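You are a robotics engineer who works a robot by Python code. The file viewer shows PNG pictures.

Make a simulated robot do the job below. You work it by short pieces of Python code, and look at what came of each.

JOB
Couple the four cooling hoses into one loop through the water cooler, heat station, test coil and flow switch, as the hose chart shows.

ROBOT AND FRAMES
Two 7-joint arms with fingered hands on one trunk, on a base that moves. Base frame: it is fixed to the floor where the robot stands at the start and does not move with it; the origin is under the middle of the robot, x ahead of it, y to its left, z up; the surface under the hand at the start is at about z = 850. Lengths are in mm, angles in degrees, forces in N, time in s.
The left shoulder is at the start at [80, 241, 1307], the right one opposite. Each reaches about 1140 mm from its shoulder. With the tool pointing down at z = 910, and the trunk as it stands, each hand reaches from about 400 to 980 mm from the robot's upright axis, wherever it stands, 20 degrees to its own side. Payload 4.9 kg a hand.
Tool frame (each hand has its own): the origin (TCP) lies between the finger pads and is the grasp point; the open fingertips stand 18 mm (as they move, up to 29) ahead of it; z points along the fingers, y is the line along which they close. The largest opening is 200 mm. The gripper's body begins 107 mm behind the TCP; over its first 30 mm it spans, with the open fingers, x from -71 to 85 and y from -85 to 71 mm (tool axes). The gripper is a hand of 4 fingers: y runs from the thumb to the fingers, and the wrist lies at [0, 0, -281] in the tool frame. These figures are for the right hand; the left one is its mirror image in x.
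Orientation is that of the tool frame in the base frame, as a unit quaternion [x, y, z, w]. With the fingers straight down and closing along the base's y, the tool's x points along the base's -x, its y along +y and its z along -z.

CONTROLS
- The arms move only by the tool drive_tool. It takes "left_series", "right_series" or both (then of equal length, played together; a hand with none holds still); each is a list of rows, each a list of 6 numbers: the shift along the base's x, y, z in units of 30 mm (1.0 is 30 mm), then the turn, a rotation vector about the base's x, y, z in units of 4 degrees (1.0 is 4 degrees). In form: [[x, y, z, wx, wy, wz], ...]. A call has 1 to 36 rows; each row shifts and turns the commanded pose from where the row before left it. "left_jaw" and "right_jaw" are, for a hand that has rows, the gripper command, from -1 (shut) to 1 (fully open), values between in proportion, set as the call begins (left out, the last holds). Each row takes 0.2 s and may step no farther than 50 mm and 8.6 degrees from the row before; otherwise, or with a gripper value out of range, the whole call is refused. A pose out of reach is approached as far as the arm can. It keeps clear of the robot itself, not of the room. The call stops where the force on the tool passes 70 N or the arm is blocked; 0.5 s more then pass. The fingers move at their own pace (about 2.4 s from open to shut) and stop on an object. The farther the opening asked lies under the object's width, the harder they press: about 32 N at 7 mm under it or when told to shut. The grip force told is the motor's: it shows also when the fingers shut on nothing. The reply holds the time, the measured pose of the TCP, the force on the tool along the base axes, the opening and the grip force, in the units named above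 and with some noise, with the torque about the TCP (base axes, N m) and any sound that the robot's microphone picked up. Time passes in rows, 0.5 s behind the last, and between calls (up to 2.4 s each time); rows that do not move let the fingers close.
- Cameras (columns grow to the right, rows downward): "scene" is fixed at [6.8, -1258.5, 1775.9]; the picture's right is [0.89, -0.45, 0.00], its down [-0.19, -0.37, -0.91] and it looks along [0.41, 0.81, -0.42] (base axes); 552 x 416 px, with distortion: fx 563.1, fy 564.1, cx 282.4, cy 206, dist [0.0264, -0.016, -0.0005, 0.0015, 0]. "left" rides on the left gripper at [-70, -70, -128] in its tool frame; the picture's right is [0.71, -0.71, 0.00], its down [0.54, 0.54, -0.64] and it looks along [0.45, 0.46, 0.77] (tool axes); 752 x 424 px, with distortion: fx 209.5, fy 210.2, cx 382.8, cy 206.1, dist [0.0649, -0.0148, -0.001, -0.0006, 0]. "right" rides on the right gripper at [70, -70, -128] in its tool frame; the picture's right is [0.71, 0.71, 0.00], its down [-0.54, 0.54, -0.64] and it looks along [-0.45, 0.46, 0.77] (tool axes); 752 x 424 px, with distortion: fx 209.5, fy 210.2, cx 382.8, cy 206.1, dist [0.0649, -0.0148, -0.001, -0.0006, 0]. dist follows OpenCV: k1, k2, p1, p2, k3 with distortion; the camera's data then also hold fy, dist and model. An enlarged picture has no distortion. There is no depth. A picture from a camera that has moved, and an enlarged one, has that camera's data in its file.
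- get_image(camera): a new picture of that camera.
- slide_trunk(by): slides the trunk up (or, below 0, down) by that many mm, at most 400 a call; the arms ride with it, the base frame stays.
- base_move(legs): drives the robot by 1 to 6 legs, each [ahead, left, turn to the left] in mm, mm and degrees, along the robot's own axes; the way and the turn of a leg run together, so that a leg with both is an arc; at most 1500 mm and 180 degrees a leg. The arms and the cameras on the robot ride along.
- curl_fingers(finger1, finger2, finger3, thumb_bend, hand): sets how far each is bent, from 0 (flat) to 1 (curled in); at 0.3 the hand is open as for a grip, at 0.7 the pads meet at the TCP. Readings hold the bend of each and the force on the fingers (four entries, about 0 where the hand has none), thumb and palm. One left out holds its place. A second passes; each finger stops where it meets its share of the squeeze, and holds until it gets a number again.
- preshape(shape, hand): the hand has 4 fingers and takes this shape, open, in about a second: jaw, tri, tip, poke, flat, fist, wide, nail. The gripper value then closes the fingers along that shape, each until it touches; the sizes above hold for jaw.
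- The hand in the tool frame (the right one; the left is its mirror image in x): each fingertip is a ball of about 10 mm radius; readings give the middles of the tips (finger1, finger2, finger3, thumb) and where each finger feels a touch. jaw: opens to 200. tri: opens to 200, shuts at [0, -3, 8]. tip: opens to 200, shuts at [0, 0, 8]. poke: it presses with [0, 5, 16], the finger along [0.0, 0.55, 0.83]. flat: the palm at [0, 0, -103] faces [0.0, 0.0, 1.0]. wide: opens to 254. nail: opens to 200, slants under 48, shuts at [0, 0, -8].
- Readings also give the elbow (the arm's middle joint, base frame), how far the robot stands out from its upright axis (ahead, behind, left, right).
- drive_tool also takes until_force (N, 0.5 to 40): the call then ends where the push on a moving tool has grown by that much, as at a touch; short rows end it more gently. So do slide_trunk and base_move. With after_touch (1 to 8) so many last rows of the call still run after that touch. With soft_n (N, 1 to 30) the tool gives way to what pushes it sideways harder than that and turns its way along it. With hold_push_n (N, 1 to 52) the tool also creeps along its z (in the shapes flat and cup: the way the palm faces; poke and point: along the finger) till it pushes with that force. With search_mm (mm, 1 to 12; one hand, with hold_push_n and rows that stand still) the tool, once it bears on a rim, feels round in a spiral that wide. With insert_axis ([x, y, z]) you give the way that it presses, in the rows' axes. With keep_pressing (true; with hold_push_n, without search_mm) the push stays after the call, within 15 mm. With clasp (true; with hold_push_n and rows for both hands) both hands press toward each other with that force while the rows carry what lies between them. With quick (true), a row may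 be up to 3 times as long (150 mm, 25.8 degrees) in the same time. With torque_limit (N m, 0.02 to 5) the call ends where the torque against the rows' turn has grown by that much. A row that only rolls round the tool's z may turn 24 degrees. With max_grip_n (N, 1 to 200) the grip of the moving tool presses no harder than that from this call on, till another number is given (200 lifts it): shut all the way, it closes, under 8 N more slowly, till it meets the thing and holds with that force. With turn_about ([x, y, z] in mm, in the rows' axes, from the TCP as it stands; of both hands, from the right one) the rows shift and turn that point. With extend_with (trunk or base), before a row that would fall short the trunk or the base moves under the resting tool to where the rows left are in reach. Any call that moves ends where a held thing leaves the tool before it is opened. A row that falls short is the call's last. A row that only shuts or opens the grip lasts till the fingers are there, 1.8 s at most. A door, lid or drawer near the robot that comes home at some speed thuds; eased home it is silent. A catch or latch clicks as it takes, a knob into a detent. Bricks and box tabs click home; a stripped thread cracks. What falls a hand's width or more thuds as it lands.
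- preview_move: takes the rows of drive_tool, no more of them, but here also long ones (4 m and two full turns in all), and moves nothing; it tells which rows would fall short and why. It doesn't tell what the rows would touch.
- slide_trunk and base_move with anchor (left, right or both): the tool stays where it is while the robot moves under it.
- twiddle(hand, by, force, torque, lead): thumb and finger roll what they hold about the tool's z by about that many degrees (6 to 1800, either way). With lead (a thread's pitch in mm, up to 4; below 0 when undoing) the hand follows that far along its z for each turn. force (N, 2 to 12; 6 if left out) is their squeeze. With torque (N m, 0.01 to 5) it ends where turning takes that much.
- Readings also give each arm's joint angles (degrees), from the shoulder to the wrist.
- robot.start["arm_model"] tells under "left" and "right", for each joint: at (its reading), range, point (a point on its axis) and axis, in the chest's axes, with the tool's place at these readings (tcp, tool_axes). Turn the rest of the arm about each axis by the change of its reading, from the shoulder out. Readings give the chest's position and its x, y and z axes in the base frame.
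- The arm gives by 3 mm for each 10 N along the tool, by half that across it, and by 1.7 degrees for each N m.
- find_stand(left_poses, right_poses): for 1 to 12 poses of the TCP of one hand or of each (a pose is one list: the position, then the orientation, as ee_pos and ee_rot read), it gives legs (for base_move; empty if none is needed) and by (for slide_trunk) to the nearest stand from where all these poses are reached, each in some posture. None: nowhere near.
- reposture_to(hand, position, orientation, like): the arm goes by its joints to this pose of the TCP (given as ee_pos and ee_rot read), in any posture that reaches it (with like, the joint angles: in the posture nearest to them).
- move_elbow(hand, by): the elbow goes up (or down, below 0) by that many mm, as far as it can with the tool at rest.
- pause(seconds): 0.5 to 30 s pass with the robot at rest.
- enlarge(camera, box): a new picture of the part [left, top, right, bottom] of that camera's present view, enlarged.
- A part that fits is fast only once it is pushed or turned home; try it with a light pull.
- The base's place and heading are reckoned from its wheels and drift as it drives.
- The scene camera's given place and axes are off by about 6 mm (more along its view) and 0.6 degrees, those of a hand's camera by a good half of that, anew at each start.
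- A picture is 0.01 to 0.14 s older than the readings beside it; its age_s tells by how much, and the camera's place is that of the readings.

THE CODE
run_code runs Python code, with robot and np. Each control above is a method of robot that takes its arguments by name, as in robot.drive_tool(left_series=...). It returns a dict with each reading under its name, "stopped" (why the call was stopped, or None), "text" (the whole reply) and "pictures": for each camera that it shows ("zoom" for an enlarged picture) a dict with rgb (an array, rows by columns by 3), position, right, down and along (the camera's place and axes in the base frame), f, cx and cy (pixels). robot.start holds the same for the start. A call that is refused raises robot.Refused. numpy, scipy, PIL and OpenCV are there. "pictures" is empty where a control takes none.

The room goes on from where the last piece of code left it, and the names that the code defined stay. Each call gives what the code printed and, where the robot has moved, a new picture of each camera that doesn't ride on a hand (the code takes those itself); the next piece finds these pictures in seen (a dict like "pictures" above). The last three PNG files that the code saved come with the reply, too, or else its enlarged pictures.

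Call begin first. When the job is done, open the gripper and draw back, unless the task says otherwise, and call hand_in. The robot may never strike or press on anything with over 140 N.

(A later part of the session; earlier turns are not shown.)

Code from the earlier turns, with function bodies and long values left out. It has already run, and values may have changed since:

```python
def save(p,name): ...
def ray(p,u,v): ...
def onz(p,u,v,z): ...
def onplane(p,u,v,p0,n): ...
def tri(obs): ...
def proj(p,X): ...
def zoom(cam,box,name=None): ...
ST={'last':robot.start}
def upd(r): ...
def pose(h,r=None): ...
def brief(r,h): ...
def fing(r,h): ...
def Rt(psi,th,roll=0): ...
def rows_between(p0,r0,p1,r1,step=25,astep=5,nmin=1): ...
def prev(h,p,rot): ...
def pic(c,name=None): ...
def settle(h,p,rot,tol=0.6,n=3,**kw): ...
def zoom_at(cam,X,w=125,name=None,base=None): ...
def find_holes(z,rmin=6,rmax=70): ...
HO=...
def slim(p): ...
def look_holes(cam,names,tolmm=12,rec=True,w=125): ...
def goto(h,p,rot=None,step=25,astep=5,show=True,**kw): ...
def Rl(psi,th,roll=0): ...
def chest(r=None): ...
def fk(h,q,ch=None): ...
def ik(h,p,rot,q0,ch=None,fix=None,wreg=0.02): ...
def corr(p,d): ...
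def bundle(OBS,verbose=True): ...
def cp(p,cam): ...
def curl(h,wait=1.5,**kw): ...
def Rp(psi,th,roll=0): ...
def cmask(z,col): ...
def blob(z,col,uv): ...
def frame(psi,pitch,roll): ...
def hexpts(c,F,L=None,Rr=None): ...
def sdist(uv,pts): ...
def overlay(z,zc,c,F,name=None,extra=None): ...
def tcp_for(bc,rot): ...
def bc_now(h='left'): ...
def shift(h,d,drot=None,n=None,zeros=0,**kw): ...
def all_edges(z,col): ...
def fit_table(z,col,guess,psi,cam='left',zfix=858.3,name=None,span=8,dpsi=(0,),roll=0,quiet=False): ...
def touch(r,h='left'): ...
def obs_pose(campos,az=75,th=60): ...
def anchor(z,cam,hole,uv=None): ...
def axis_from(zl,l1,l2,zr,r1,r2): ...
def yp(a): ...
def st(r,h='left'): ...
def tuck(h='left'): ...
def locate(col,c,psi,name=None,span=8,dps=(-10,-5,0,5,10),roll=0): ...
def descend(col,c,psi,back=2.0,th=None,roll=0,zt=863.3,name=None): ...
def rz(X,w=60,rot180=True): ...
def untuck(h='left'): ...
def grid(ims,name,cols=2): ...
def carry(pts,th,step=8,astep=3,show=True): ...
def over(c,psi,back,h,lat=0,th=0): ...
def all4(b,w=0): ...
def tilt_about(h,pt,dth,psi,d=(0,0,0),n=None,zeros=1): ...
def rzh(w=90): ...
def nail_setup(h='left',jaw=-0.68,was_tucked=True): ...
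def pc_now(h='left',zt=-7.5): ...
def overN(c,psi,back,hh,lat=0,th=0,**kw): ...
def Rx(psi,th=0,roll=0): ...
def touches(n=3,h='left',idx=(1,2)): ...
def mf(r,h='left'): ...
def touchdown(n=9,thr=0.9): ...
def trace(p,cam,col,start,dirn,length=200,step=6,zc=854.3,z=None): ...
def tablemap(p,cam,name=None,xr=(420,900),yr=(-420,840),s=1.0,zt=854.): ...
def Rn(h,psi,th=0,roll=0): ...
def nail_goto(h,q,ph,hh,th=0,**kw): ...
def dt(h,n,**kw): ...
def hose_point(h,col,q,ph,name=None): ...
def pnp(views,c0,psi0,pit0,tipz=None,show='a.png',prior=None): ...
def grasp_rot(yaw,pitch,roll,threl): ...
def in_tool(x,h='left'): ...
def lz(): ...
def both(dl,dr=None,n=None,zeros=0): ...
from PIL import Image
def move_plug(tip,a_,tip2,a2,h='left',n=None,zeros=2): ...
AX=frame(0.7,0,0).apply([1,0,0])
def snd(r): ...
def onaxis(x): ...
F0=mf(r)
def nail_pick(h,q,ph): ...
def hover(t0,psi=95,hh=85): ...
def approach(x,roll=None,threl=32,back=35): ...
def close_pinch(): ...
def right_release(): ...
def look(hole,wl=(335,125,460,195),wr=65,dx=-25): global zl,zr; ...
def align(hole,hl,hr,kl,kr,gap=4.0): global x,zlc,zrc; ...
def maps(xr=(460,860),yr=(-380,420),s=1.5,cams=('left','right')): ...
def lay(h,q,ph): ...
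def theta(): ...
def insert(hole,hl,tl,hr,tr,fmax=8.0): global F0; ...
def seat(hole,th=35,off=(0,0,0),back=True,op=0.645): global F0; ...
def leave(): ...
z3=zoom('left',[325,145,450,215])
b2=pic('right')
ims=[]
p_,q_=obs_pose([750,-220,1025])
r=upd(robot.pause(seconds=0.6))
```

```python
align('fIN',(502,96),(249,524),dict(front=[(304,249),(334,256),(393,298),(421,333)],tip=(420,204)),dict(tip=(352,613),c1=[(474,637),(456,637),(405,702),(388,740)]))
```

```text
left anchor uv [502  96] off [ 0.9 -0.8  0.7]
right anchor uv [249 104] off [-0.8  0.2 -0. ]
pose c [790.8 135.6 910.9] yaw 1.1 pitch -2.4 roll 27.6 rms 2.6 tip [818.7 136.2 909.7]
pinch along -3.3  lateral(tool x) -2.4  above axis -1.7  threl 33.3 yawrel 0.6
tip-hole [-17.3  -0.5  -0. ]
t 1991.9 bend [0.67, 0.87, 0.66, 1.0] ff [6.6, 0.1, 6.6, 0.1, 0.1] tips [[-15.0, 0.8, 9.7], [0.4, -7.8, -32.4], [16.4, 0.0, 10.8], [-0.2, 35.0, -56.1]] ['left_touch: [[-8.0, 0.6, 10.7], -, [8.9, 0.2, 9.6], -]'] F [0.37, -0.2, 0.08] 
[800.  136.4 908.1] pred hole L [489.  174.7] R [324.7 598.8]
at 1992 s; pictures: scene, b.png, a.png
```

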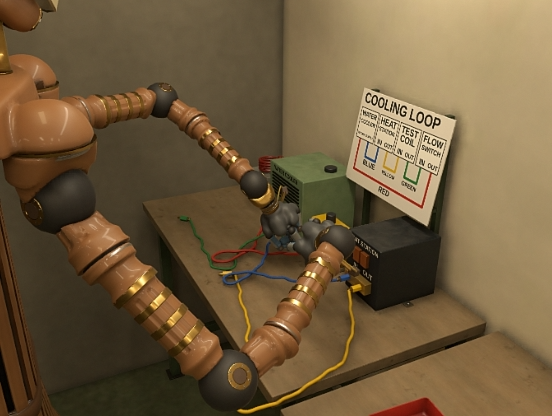

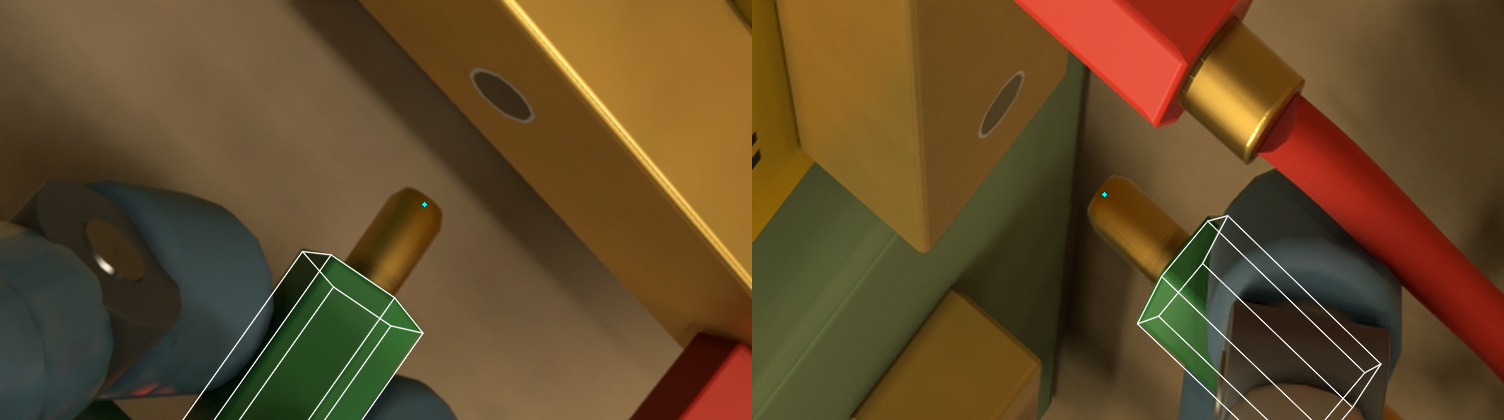

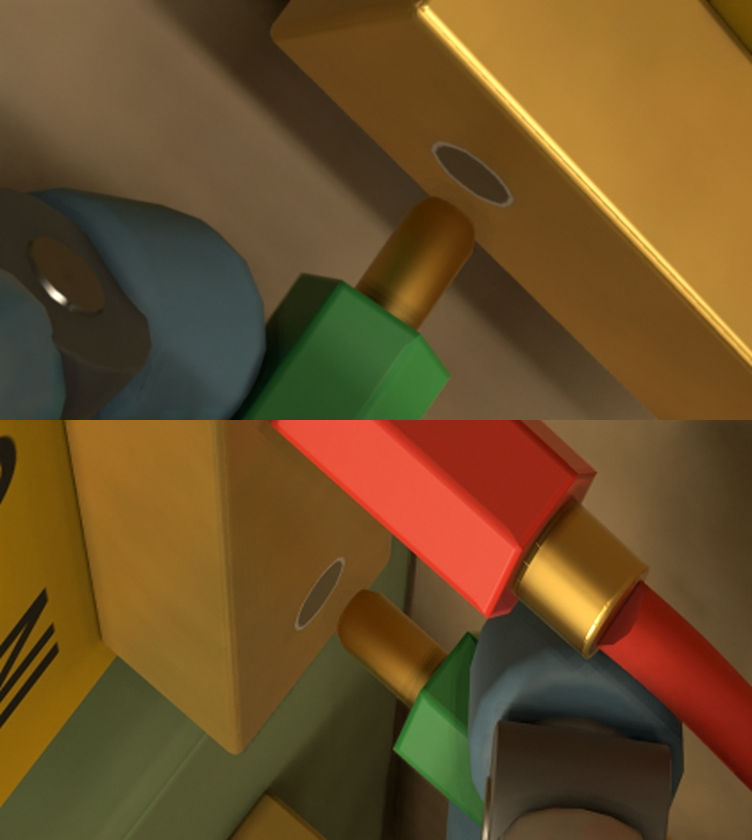

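```python
ok=insert('fIN',(472,174),(450,216),(320,594),(354,609),fmax=7.5)
if ok:
    Image.open('a.png').save('b.png'); print(seat('fIN',th=34,off=(0,0.5,0),op=0.645))
```

```text
left anchor uv [472 174] off [ 0.9 -1.2  0.9]
right anchor uv [320 174] off [-0.7  0.2 -0. ]
tip-hole [-4.5 -1.2 -1. ] [0. 0.] theta 33.53813302335814
s-g -1.5 [ 2.4 -1.4  0.8] [ 0.  -0.2 -0.3] [6.6, 0.0, 6.6] []
s-g 1.5 [ 4.8 -1.6  0.3] [ 0.1  0.  -0.8] [6.6, 0.0, 6.5] []
s-g 4.5 [ 6.6 -1.2 -0.6] [-1.  -0.  -0.5] [6.3, 0.0, 5.9] []
s-g 7.5 [ 9.8 -0.  -0.2] [-3.6 -0.1 -0.4] [6.5, 0.0, 6.4] []
s-g 10.5 [11.6 -1.5 -0.1] [-6.1  0.3 -0.5] [6.9, 0.0, 6.6] []
s-g 13.5 [15.3 -2.  -0.9] [-5.8  0.7 -1.1] [7.4, 0.0, 6.5] []
s-g 16.5 [16.6 -2.5  0.9] [-8.5  0.3 -0.8] [7.7, 0.0, 6.6] []
[817.3 136.2 909.9] pred hole L [366.9 222.5] R [274.4 548.3]
eased [ 0.9 -0.4 -1.5]
err [-0.6  0.2 -1.1] [0.0, 0.0, 0.0, 0.1, 0.1, 0.0]
t 2010.3 bend [0.68, 0.86, 0.69, 1.0] ff [2.3, 0.0, 4.6, 0.1, 0.0] tips [[-13.5, 1.2, 8.3], [-0.4, -8.1, -31.2], [11.7, 0.2, 8.9], [-0.2, 35.7, -55.8]] ['left_touch: [[-7.6, -0.7, 8.0], -, [4.8, -0.9, 6.6], -]'] F [-0.24, -0.08, 0.0] 
[794.4 137.2 912.5] [-9.1  0.6  0.3] [2.6, 0.0, 4.9, 0.1, 0.0, 0.1] []
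[799.2 137.3 911.4] [-13.7   1.    0.6] [2.9, 0.1, 5.1, 0.0, 0.1, 0.0] []
[803.2 137.4 912. ] [-17.1   1.    0.2] [4.1, 0.1, 5.6, 0.0, 0.0, 0.1] []
[808.3 136.  911.3] [-16.1   1.3   0.1] [4.8, 0.0, 5.8, 0.0, 0.0, 0.1] ['heard: snap']
eased / light pull [-2.   0.2  0.2]
True
at 2019 s; pictures: scene, b.png, a.png
```

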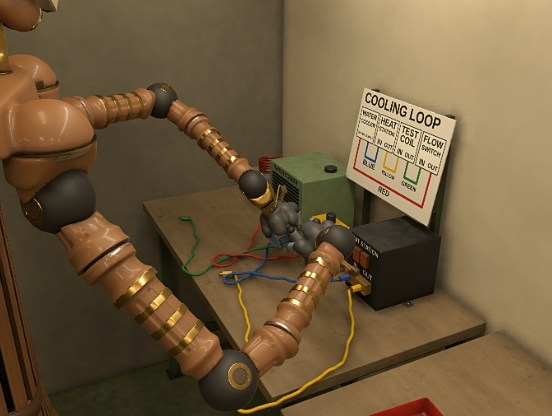

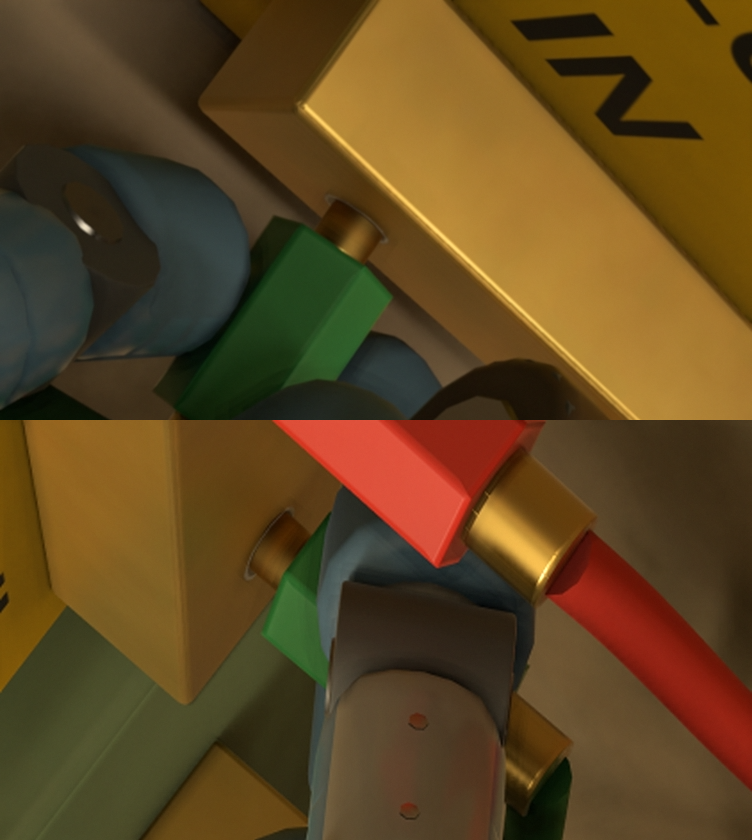

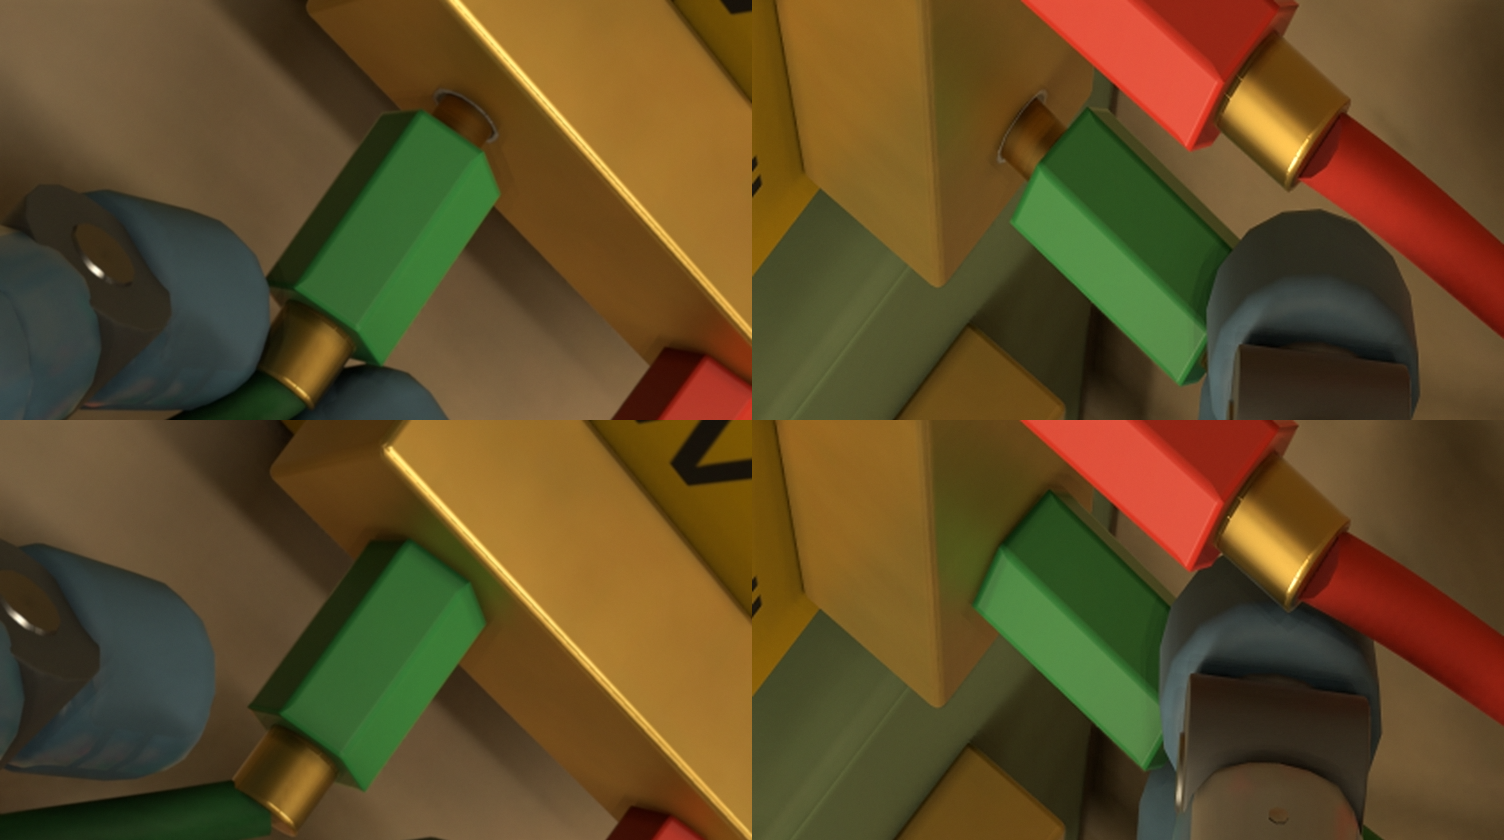

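```python
def pull_test(hole,op=0.645):
    global F0
    p0,r0=pose('left'); d=HO[hole]-AX*17-(p0+r0.apply([0,-1,10])); r=shift('left',d,n=4,zeros=3); F0=mf(r)
    r=curl('left',0,finger1=0.665,finger3=0.665); r=curl('left',1,finger1=0.72,finger3=0.72); f0=mf(r)-F0
    r=shift('left',-AX*8,n=3,zeros=3); print('pull',f0,mf(r)-F0,r['left_finger forces'][:3],snd(r))
    z1=zoom('left',[335,125,460,195]); r=shift('left',AX*6,n=2,zeros=1); r=curl('left',0.5,finger1=op,finger3=op); return z1
z1=pull_test('fIN'); save(z1,'z.png')
r=shift('left',[-8,0,45],n=5); r=curl('left',0,finger1=0.62,finger3=0.62); r=shift('left',[-60,20,70],n=5,zeros=1)
r=goto('left',[660,400,1080],Rp(80,0),step=20,astep=4,show=False)
r=goto('right',[620,-60,1060],Rt(80,10),step=20,astep=4,show=False)
r=upd(robot.preshape(shape='nail',hand='right')); r=dt('right',8,jaw=-0.74,max_grip_n=5)
r=goto('right',[560,60,1040],Rt(85,0),step=20,astep=4,show=False)
a=pic('left'); b=pic('right'); Image.fromarray(np.vstack([tablemap(p,c,None,xr=(400,860),yr=(-100,700),s=1.4) for p,c in ((a,'left'),(b,'right'))])).save('b.png'); zoom('scene',[160,190,360,340],'c.png')
```

```text
pull [-2.9  0.1  2.3] [6.3 0.3 0.1] [5.4, 0.0, 5.2] []
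at 2049 s; pictures: scene, z.png, b.png, c.png
```

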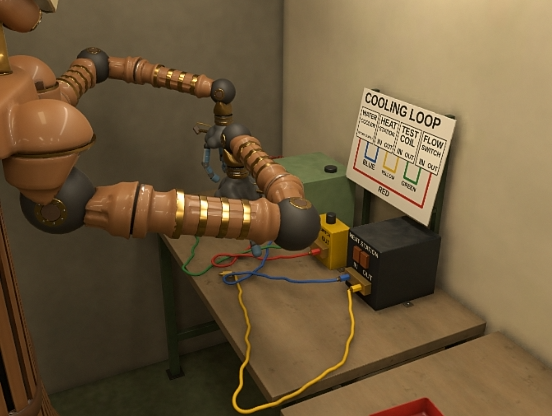

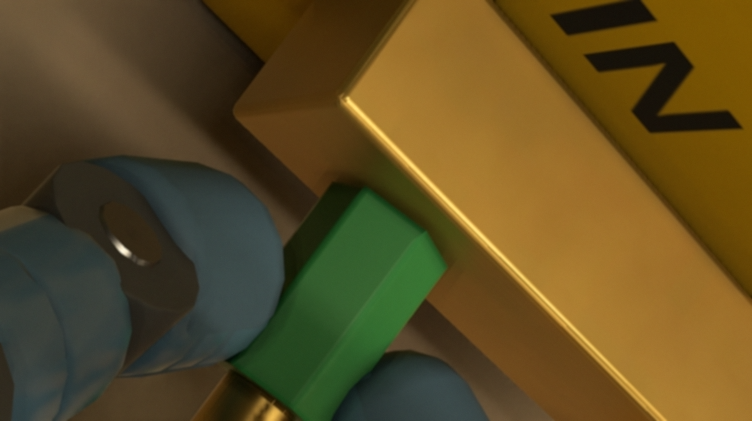

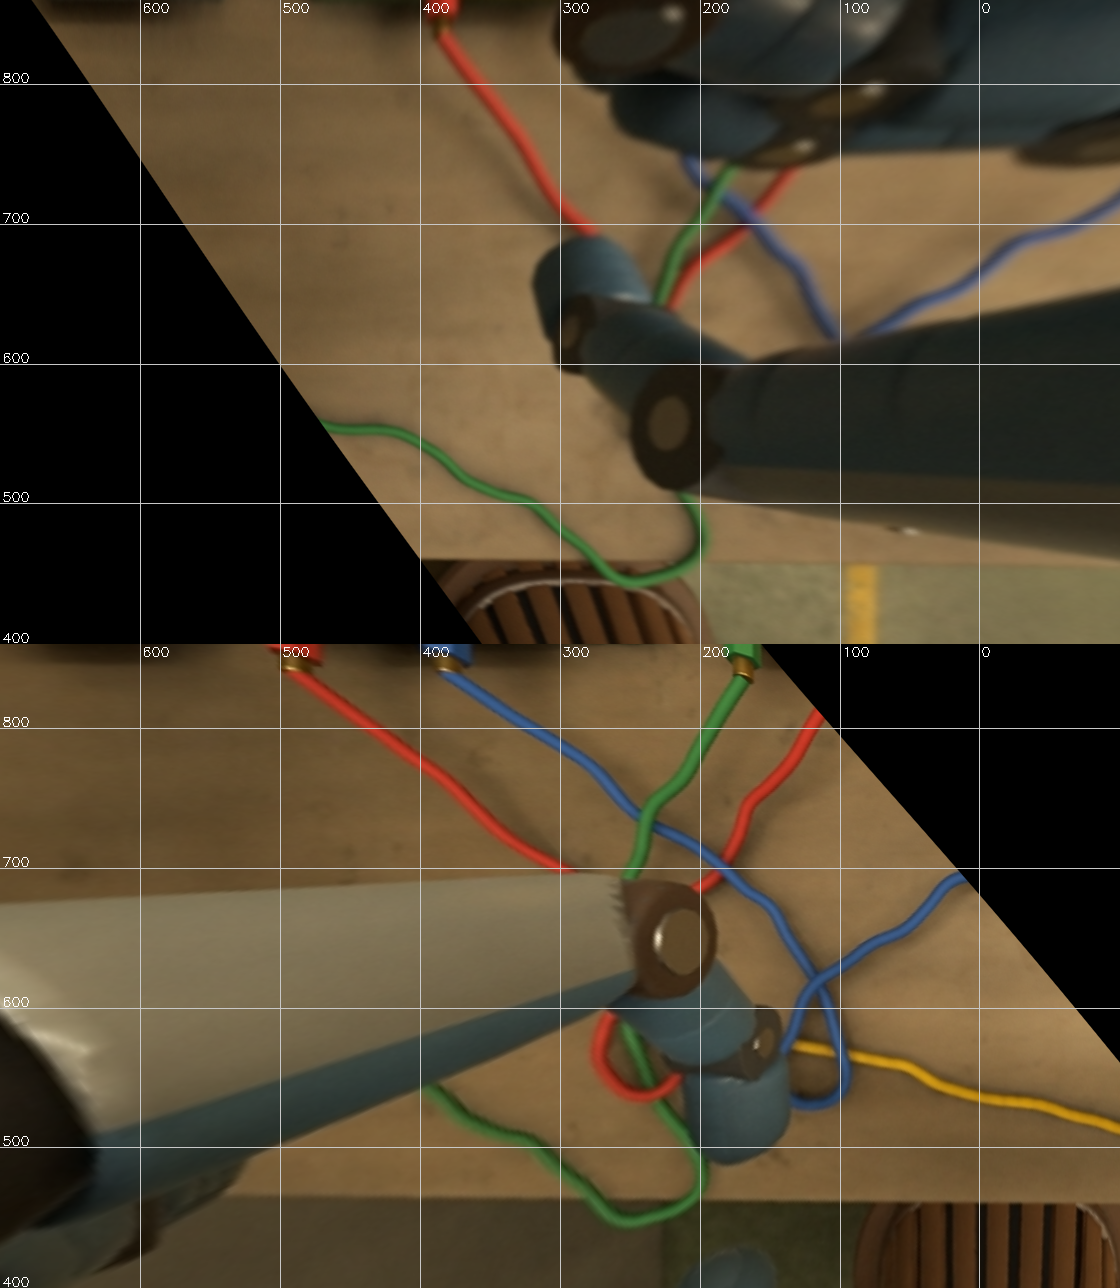

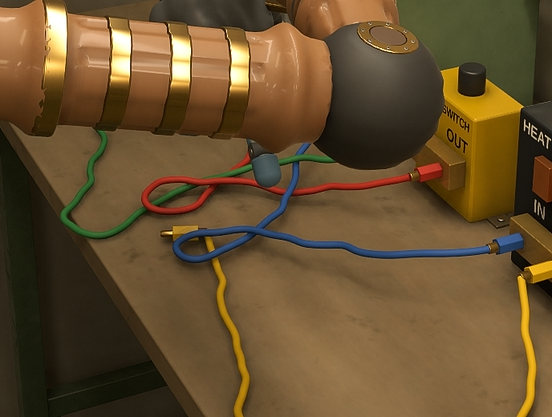

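```python
r=goto('left',[640,600,1060],Rp(88,-5),step=20,astep=4,show=True); r=upd(robot.pause(seconds=0.5))
a=pic('left','a.png'); tablemap(a,'left','b.png',xr=(420,720),yr=(280,680),s=2)
```

```text
goto left pos [ 640.5  596.6 1060.3] err [ 0.5 -3.4  0.3] aerr [-0.2  0.1 -0.2] F [0.1, 0.6, 0.3] stop None elbow [225.9, 663.9, 1397.2] J [76.1, 95.5, -98.3, 89.0, 100.5, -80.8, -80.9] []
at 2053 s; pictures: scene, a.png, b.png
```

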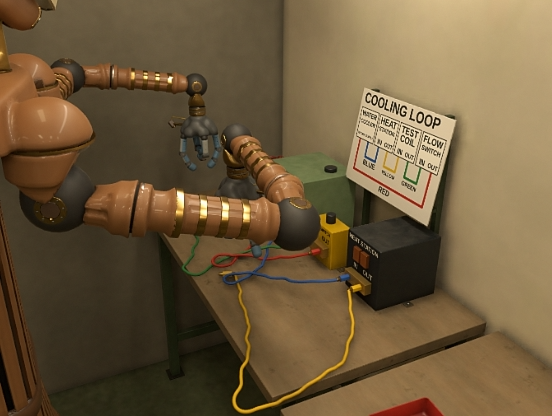

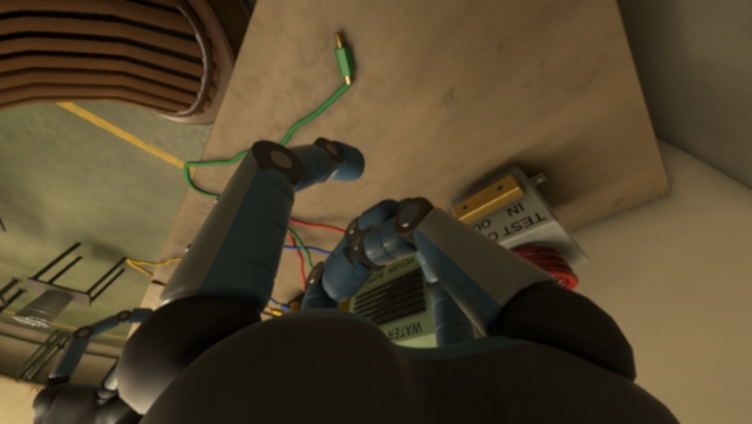

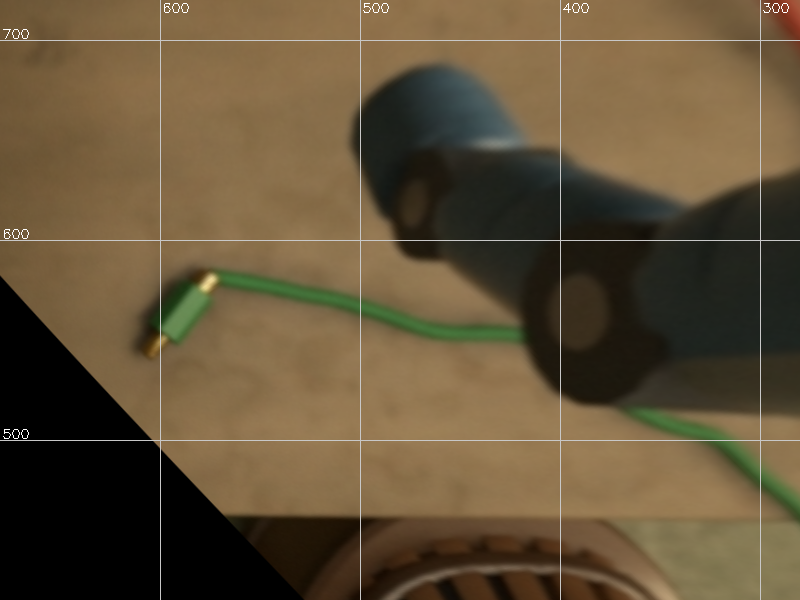

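```python
r=goto('left',[660,660,1080],Rp(92,-10),step=20,astep=4,show=False)
r=goto('right',[540,330,1000],Rt(65,0),step=20,astep=4,show=False)
r=nail_goto('right',[535,388],65,55,step=12); r=upd(robot.pause(seconds=0.5))
q=hose_point('right','green',np.array([535,388.]),55,name='z.png'); print(q)
r=nail_pick('right',q,65)
r=nail_goto('right',[575,375],72,90,10,step=8,astep=2)
r=nail_goto('right',[590,360],75,135,10,step=8,astep=2); r=upd(robot.pause(seconds=0.5))
r=nail_goto('right',[590,320],75,112,10,step=5,astep=2); r=upd(robot.pause(seconds=0.5)); st(r,'right')
r=goto('left',[650,550,1000],Rp(92,-10),step=15,astep=4,show=False); r=upd(robot.pause(seconds=0.6))
a=pic('left'); b=pic('right'); grid([a['rgb'],b['rgb']],'a.png',cols=1); zoom('scene',[150,170,310,290],'b.png')
```

```text
hose [[-8.0, -0.2, 9.0], [-4.0, -1.0, 9.1], [0.0, -1.6, 8.9], [4.0, -1.8, 9.0], [8.0, -1.6, 8.8]]
[536.  387.3 854.3]
pre [536.4 387.5 865.6] [-0.2  0.6 -0.5]
press [535.6 389.  860.3] [0.2 0.2 1.1]
press [536.1 388.8 860.4] [-0.4  0.7  3.3]
t 2069.5 bend [0.12, 0.74, 0.14, 0.65] ff [3.5, 0.1, 3.0, 0.1, 0.0] tips [[135.1, 0.2, -4.5], [1.6, 13.5, -6.6], [-134.1, -0.1, -4.1], [0.6, -9.7, -7.3]] ['right_touch: [[135.1, -0.2, 3.2], -, [-133.3, -0.4, 4.0], -]'] F [-0.32, 0.44, 4.07] 
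t 2071.5 bend [0.22, 0.74, 0.22, 0.65] ff [0.0, 0.1, 0.0, 0.0, 0.0] tips [[121.6, 0.4, 3.3], [1.6, 13.5, -6.6], [-121.6, 0.5, 1.8], [0.6, -9.7, -7.3]] [] F [-0.04, 0.08, -0.56] 
t 2079.5 bend [0.22, 0.74, 0.22, 0.65] ff [0.0, 0.0, 0.0, 0.0, 0.1] tips [[121.5, 0.3, 3.5], [-0.1, 11.0, -7.0], [-121.6, 0.5, 1.8], [0.6, -9.7, -7.3]] [] F [-0.24, 0.13, -0.6]
at 2083 s; pictures: scene, z.png, a.png, b.png
```

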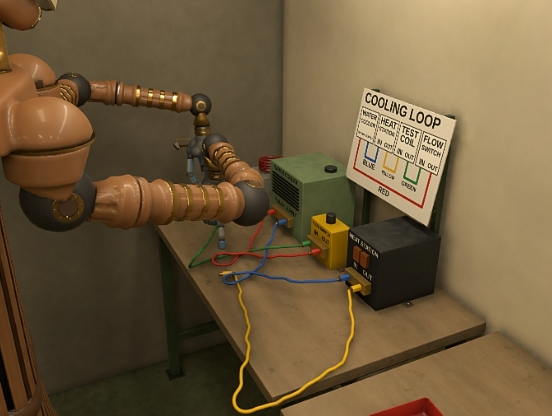

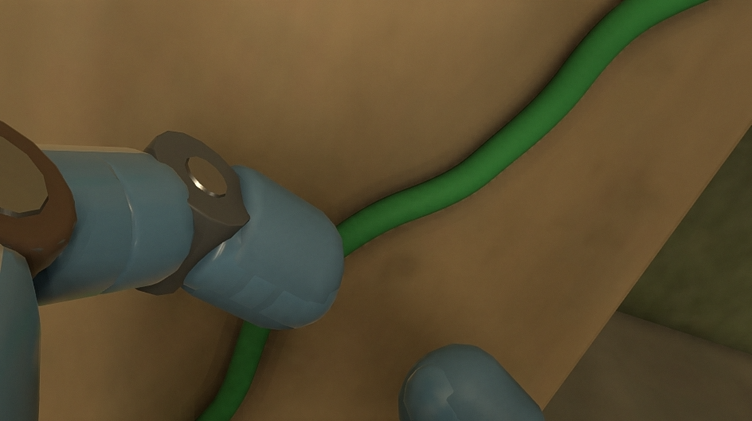

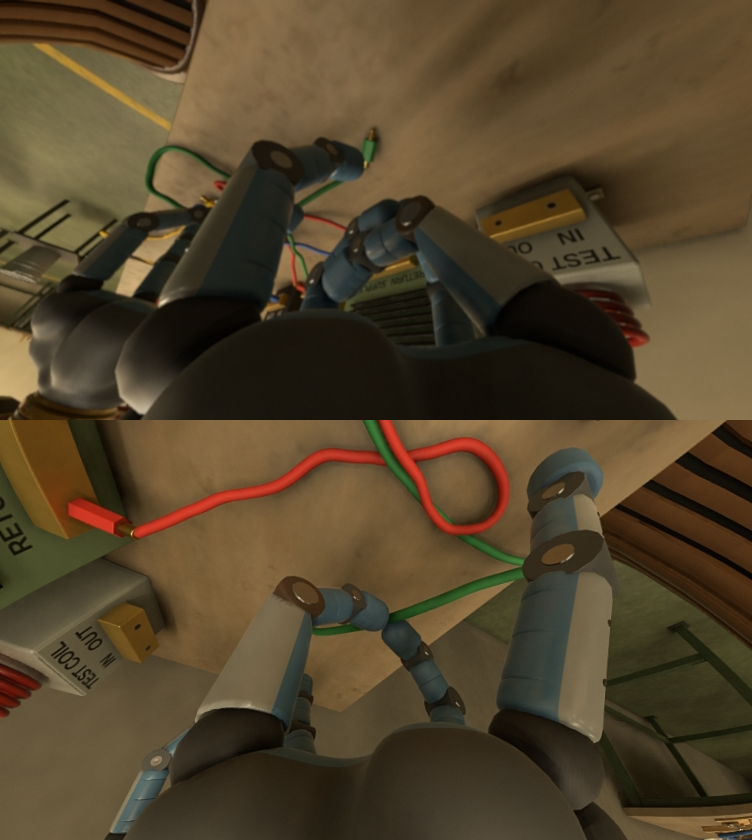

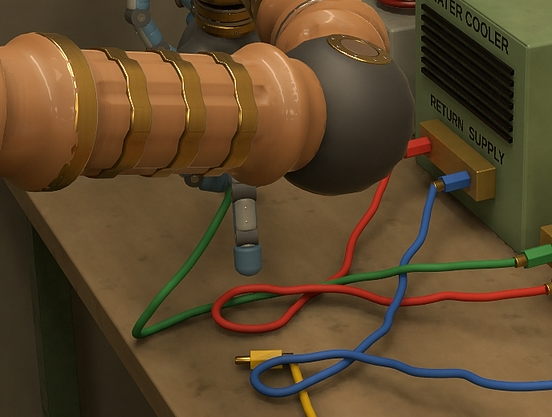

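```python
t0=onz(cp(a,'left'),373,129,852.5); print(t0)
r=curl('right',2,finger3=0.5)
r=hover(t0,100,95)
a=pic('left','c.png'); zl=zoom_at('left',t0+[5,-18,18],w=140,name='a.png')
```

```text
[646.6 513.  852.5]
at 2088 s; pictures: scene, c.png, a.png
```

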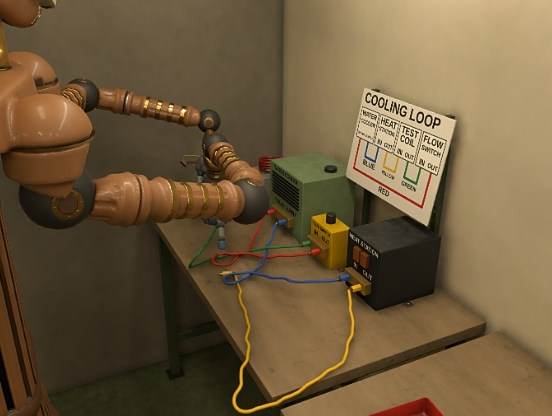

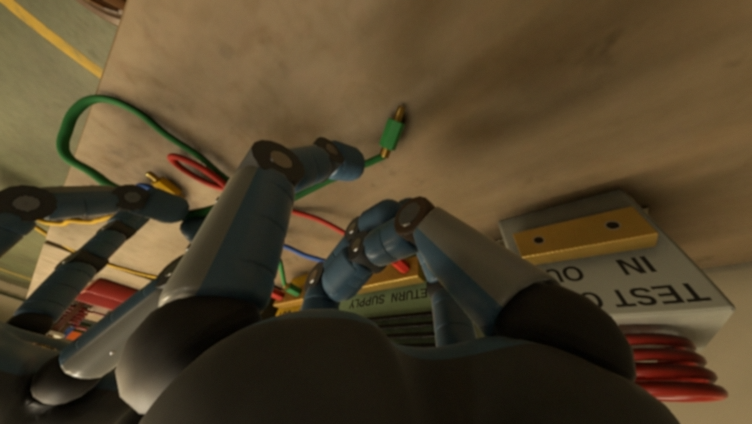

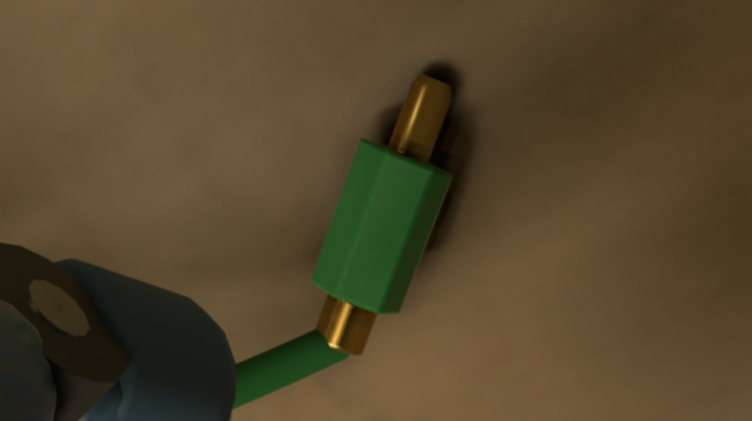

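```python
r=shift('right',[-10,-8,22],n=6,zeros=4)
zl=zoom_at('left',t0+[0,-22,18],w=130,name='a.png')
```

```text
at 2091 s; pictures: scene, a.png
```

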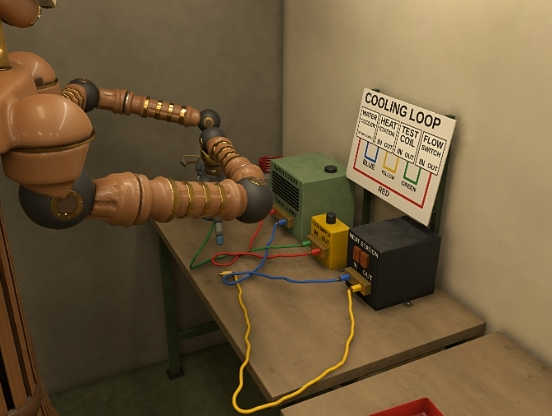

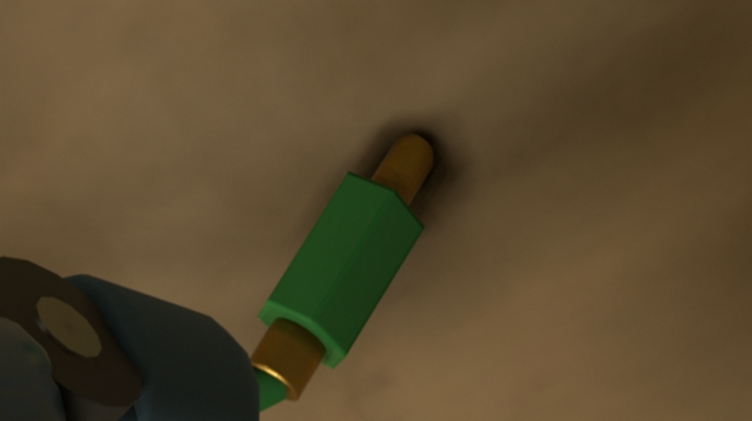

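```python
x=pnp([(zl,cp(zl,'left'),dict(front=[None,(349,171),(395,190),(424,227)],rear=[(258,317),(269,298),(318,319),(347,355),(332,368)],tip=(417,147),joint=(271,384)))],t0+[0,-25,18],100,-42,tipz=852.5,show='b.png')
p0,r0=pose('right'); print(p0,[ (p0+r0.apply(t)).round() for t in ST['last']['right_fingertips']])
if -59<x[4]<-33: G,z1,z2=approach(x)
print(ST['last']['left_elbow'])
```

```text
pose c [653.7 481.1 873.8] yaw 102.6 pitch -53.8 roll 19.0 rms 1.4 tip [650.1 497.3 851.2]
[582.5 312.7 976.4] [array([551., 198., 952.]), array([572., 315., 983.]), array([604., 390., 976.]), array([591., 308., 984.])]
roll -11.01458826722444 toolz [ 0.2 -0.3 -0.9]
t 2096.8 bend [0.63, 0.87, 0.63, 1.0] ff [0.0, 0.1, 0.0, 0.0, 0.0] tips [[-27.2, -0.1, 7.9], [-0.1, -7.8, -31.8], [28.4, 0.5, 7.7], [-0.4, 33.9, -56.8]] [] F [0.05, 0.22, -0.02] 
err [-1.6  0.8  0.2]
[191.2, 661.8, 1248.4]
at 2097 s; pictures: scene, b.png, a.png
```

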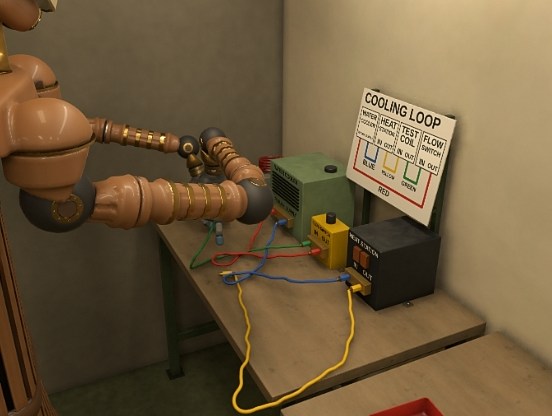

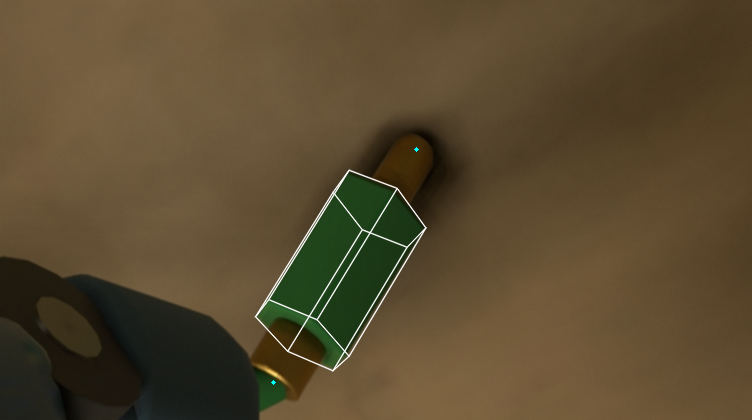

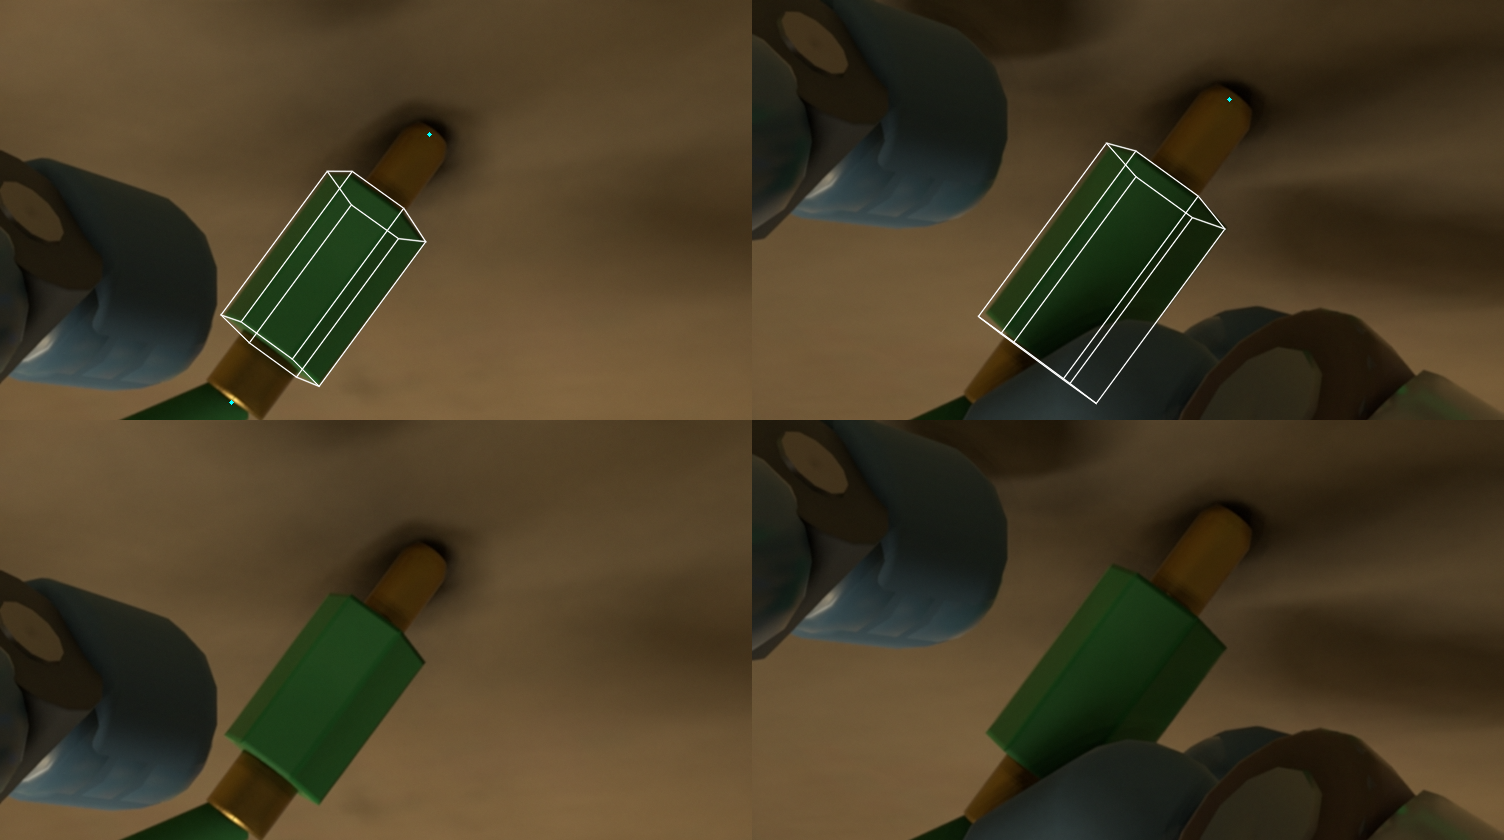

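```python
r=close_pinch(); z3=zoom('left',[325,145,450,215],'b.png')
r=shift('left',[0,5,25],n=4,zeros=1); st(r)
assert r['left_finger forces'][0]>3
r=shift('right',[0,0,-45],n=5,zeros=1); r=curl('right',2,finger2=0.5,thumb_bend=0.5); st(r,'right')
r=shift('right',[0,-20,100],n=8,zeros=0); r=shift('right',[20,-100,20],n=6); r=upd(robot.preshape(shape='fist',hand='right'))
r=shift('left',[10,15,45],n=5,zeros=0)
r=carry([(695,540,950,60),(730,570,935,25),(760,577,920,0.7)],31,step=8,astep=3); print(r['left_elbow'])
p_,q_=obs_pose([752,220,1010]); print(prev('right',p_,q_)[:200]); r=goto('right',p_,q_,step=20,astep=4)
r=carry([(792,577,909,0.7)],31,step=8,astep=3); r=upd(robot.pause(seconds=0.6)); print(mf(r),r['left_elbow'])
look('tOUT')
```

```text
t 2100.2 bend [0.67, 0.87, 0.67, 1.0] ff [6.2, 0.1, 6.4, 0.0, 0.1] tips [[-15.9, -1.1, 8.5], [0.7, -8.2, -32.2], [16.2, 1.4, 9.5], [0.0, 34.6, -56.6]] ['left_touch: [[-8.2, -0.3, 9.3], -, [8.9, 0.9, 9.2], -]'] F [0.11, -0.28, 0.02] 
t 2102.1 bend [0.67, 0.87, 0.67, 1.0] ff [7.4, 0.0, 7.8, 0.1, 0.0] tips [[-13.8, 0.1, 10.3], [-0.8, -7.8, -32.3], [17.2, 0.7, 10.7], [0.0, 34.6, -56.6]] ['left_touch: [[-8.2, -0.4, 10.9], -, [7.5, 0.5, 10.5], -]'] F [0.17, -0.25, 1.2] 
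t 2103.6 bend [0.67, 0.87, 0.67, 1.0] ff [7.0, 0.0, 7.6, 0.0, 0.0] tips [[-13.8, 0.1, 10.3], [-0.8, -7.8, -32.3], [16.7, -0.7, 10.4], [0.3, 34.8, -55.9]] ['left_touch: [[-7.2, -1.5, 9.7], -, [9.0, 0.0, 9.8], -]'] F [-0.1, -0.5, -0.9] 
t 2108.2 bend [0.22, 0.57, 0.42, 0.55] ff [0.0, 0.0, 0.1, 0.1, 0.1] tips [[121.5, 0.3, 3.5], [0.2, 42.7, 6.8], [-78.6, 0.1, 13.7], [-0.4, -37.9, 1.4]] [] F [0.04, -0.01, 0.04] 
t 2120.3 bend [0.67, 0.87, 0.66, 1.0] ff [7.2, 0.0, 7.2, 0.1, 0.0] tips [[-15.0, 0.6, 9.6], [-0.8, -7.8, -32.3], [16.3, 0.5, 11.0], [0.2, 34.8, -56.6]] ['left_touch: [[-7.9, -0.3, 10.0], -, [9.7, -0.1, 10.2], -]'] F [-1.1, -0.5, 0.6] 
t 2123.2 bend [0.67, 0.87, 0.66, 1.0] ff [7.2, 0.1, 7.4, 0.0, 0.0] tips [[-15.0, 0.6, 9.6], [-0.8, -7.8, -32.3], [16.3, 0.5, 11.0], [0.2, 34.8, -56.6]] ['left_touch: [[-7.6, -0.1, 9.7], -, [9.2, 0.3, 10.6], -]'] F [-0.4, -0.4, -1.0] 
t 2125.5 bend [0.67, 0.87, 0.66, 1.0] ff [7.2, 0.0, 7.3, 0.0, 0.0] tips [[-15.0, 0.6, 9.6], [1.9, -8.4, -30.5], [16.3, 0.5, 11.0], [0.2, 34.8, -56.6]] ['left_touch: [[-8.4, 0.4, 9.7], -, [9.4, 0.0, 9.2], -]'] F [0.2, -0.6, -0.2] 
[276.6, 642.1, 1412.1]
every row is in reach
right fingertips at the last pose, as now bent (base frame): [[714.0, 369.0, 1017.0], [717.0, 376.0, 1029.0], [728.0, 366.0, 1012.0], [706.0, 355.0, 1024.0]]
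goto right pos [ 719.5  381.9 1008.1] err [-2.6  2.9  1.5] aerr [ 0.1 -0.1 -0.2] F [0.1, 0.0, -0.3] stop None elbow [460.5, -225.8, 1118.5] J [3.3, 56.2, -72.1, 79.0, 63.1, -38.6, -101.8] []
t 2130.8 bend [0.67, 0.87, 0.66, 1.0] ff [7.2, 0.0, 7.4, 0.1, 0.0] tips [[-15.0, 0.6, 9.6], [1.9, -8.4, -30.5], [16.3, 0.5, 11.0], [0.2, 34.8, -56.6]] ['left_touch: [[-8.6, 0.4, 9.8], -, [8.9, -0.8, 10.2], -]'] F [-1.1, -0.2, 0.0] 
[ 0.2 -0.2 -0.2] [296.8, 630.3, 1390.3]
[793.2 577.3 906.4] pred hole L [518.1  98.2] R [246.  532.4]
at 2131 s; pictures: scene, b.png, a.png
```

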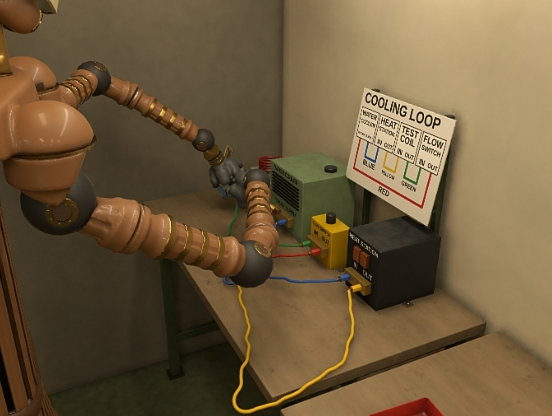

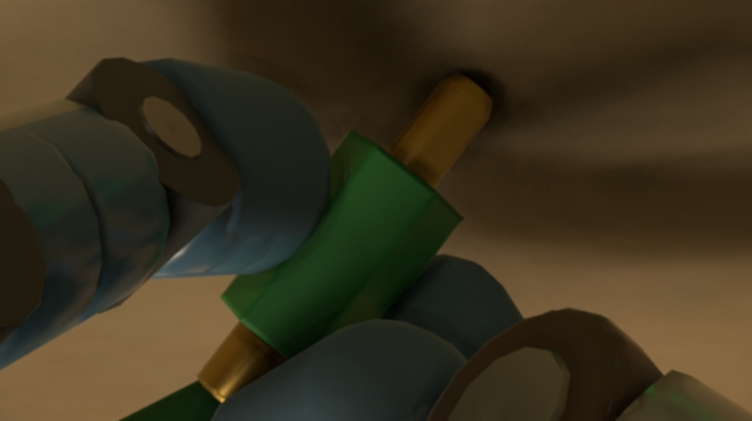

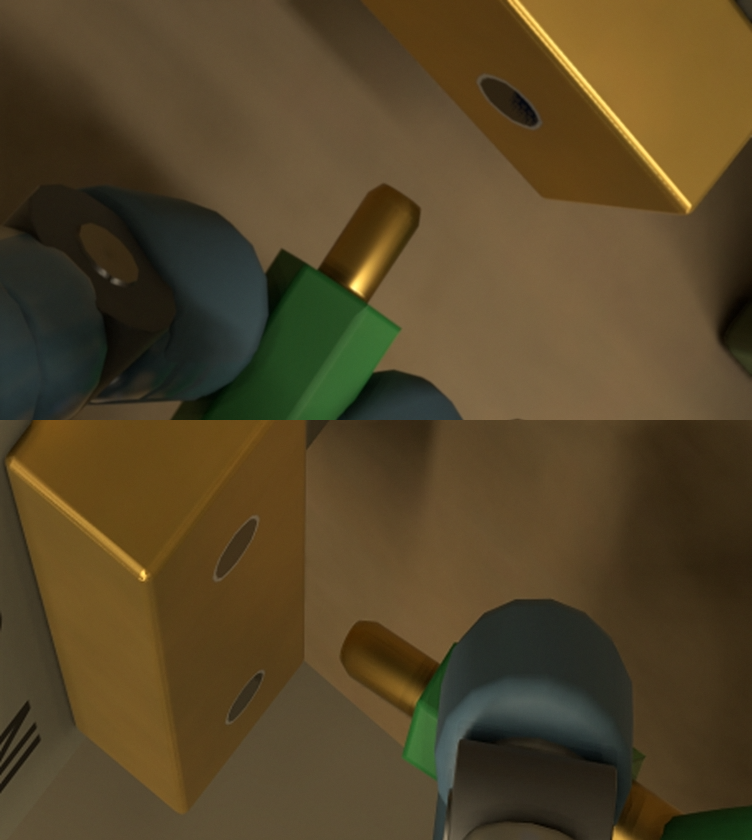

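```python
align('tOUT',(509,101),(236,548),dict(front=[(282,249),(305,263),(368,302),(402,328)],tip=(399,200)),dict(tip=(356,640),c1=[(456,644),(416,711),(403,758)]))
```

```text
left anchor uv [509 101] off [ 0.9 -0.5  0.6]
right anchor uv [236 128] off [ 0.  -0.7 -2.3]
pose c [795.3 576.7 904.4] yaw 7.1 pitch 4.1 roll 27.2 rms 1.5 tip [823.  580.2 906.4]
pinch along -1.8  lateral(tool x) -0.8  above axis 2.2  threl 26.8 yawrel 6.2
tip-hole [-18.5   2.8  -2.1]
t 2133.1 bend [0.67, 0.87, 0.66, 1.0] ff [7.0, 0.0, 7.3, 0.0, 0.0] tips [[-15.0, 0.6, 9.6], [1.0, -8.2, -32.0], [16.3, 0.5, 11.0], [0.2, 34.8, -56.6]] ['left_touch: [[-7.8, 0.4, 9.5], -, [8.4, -0.3, 10.1], -]'] F [-0.19, -0.32, -0.48] 
[805.3 579.6 912.4] pred hole L [463.2 154.1] R [328.8 594.4]
at 2133 s; pictures: scene, b.png, a.png
```

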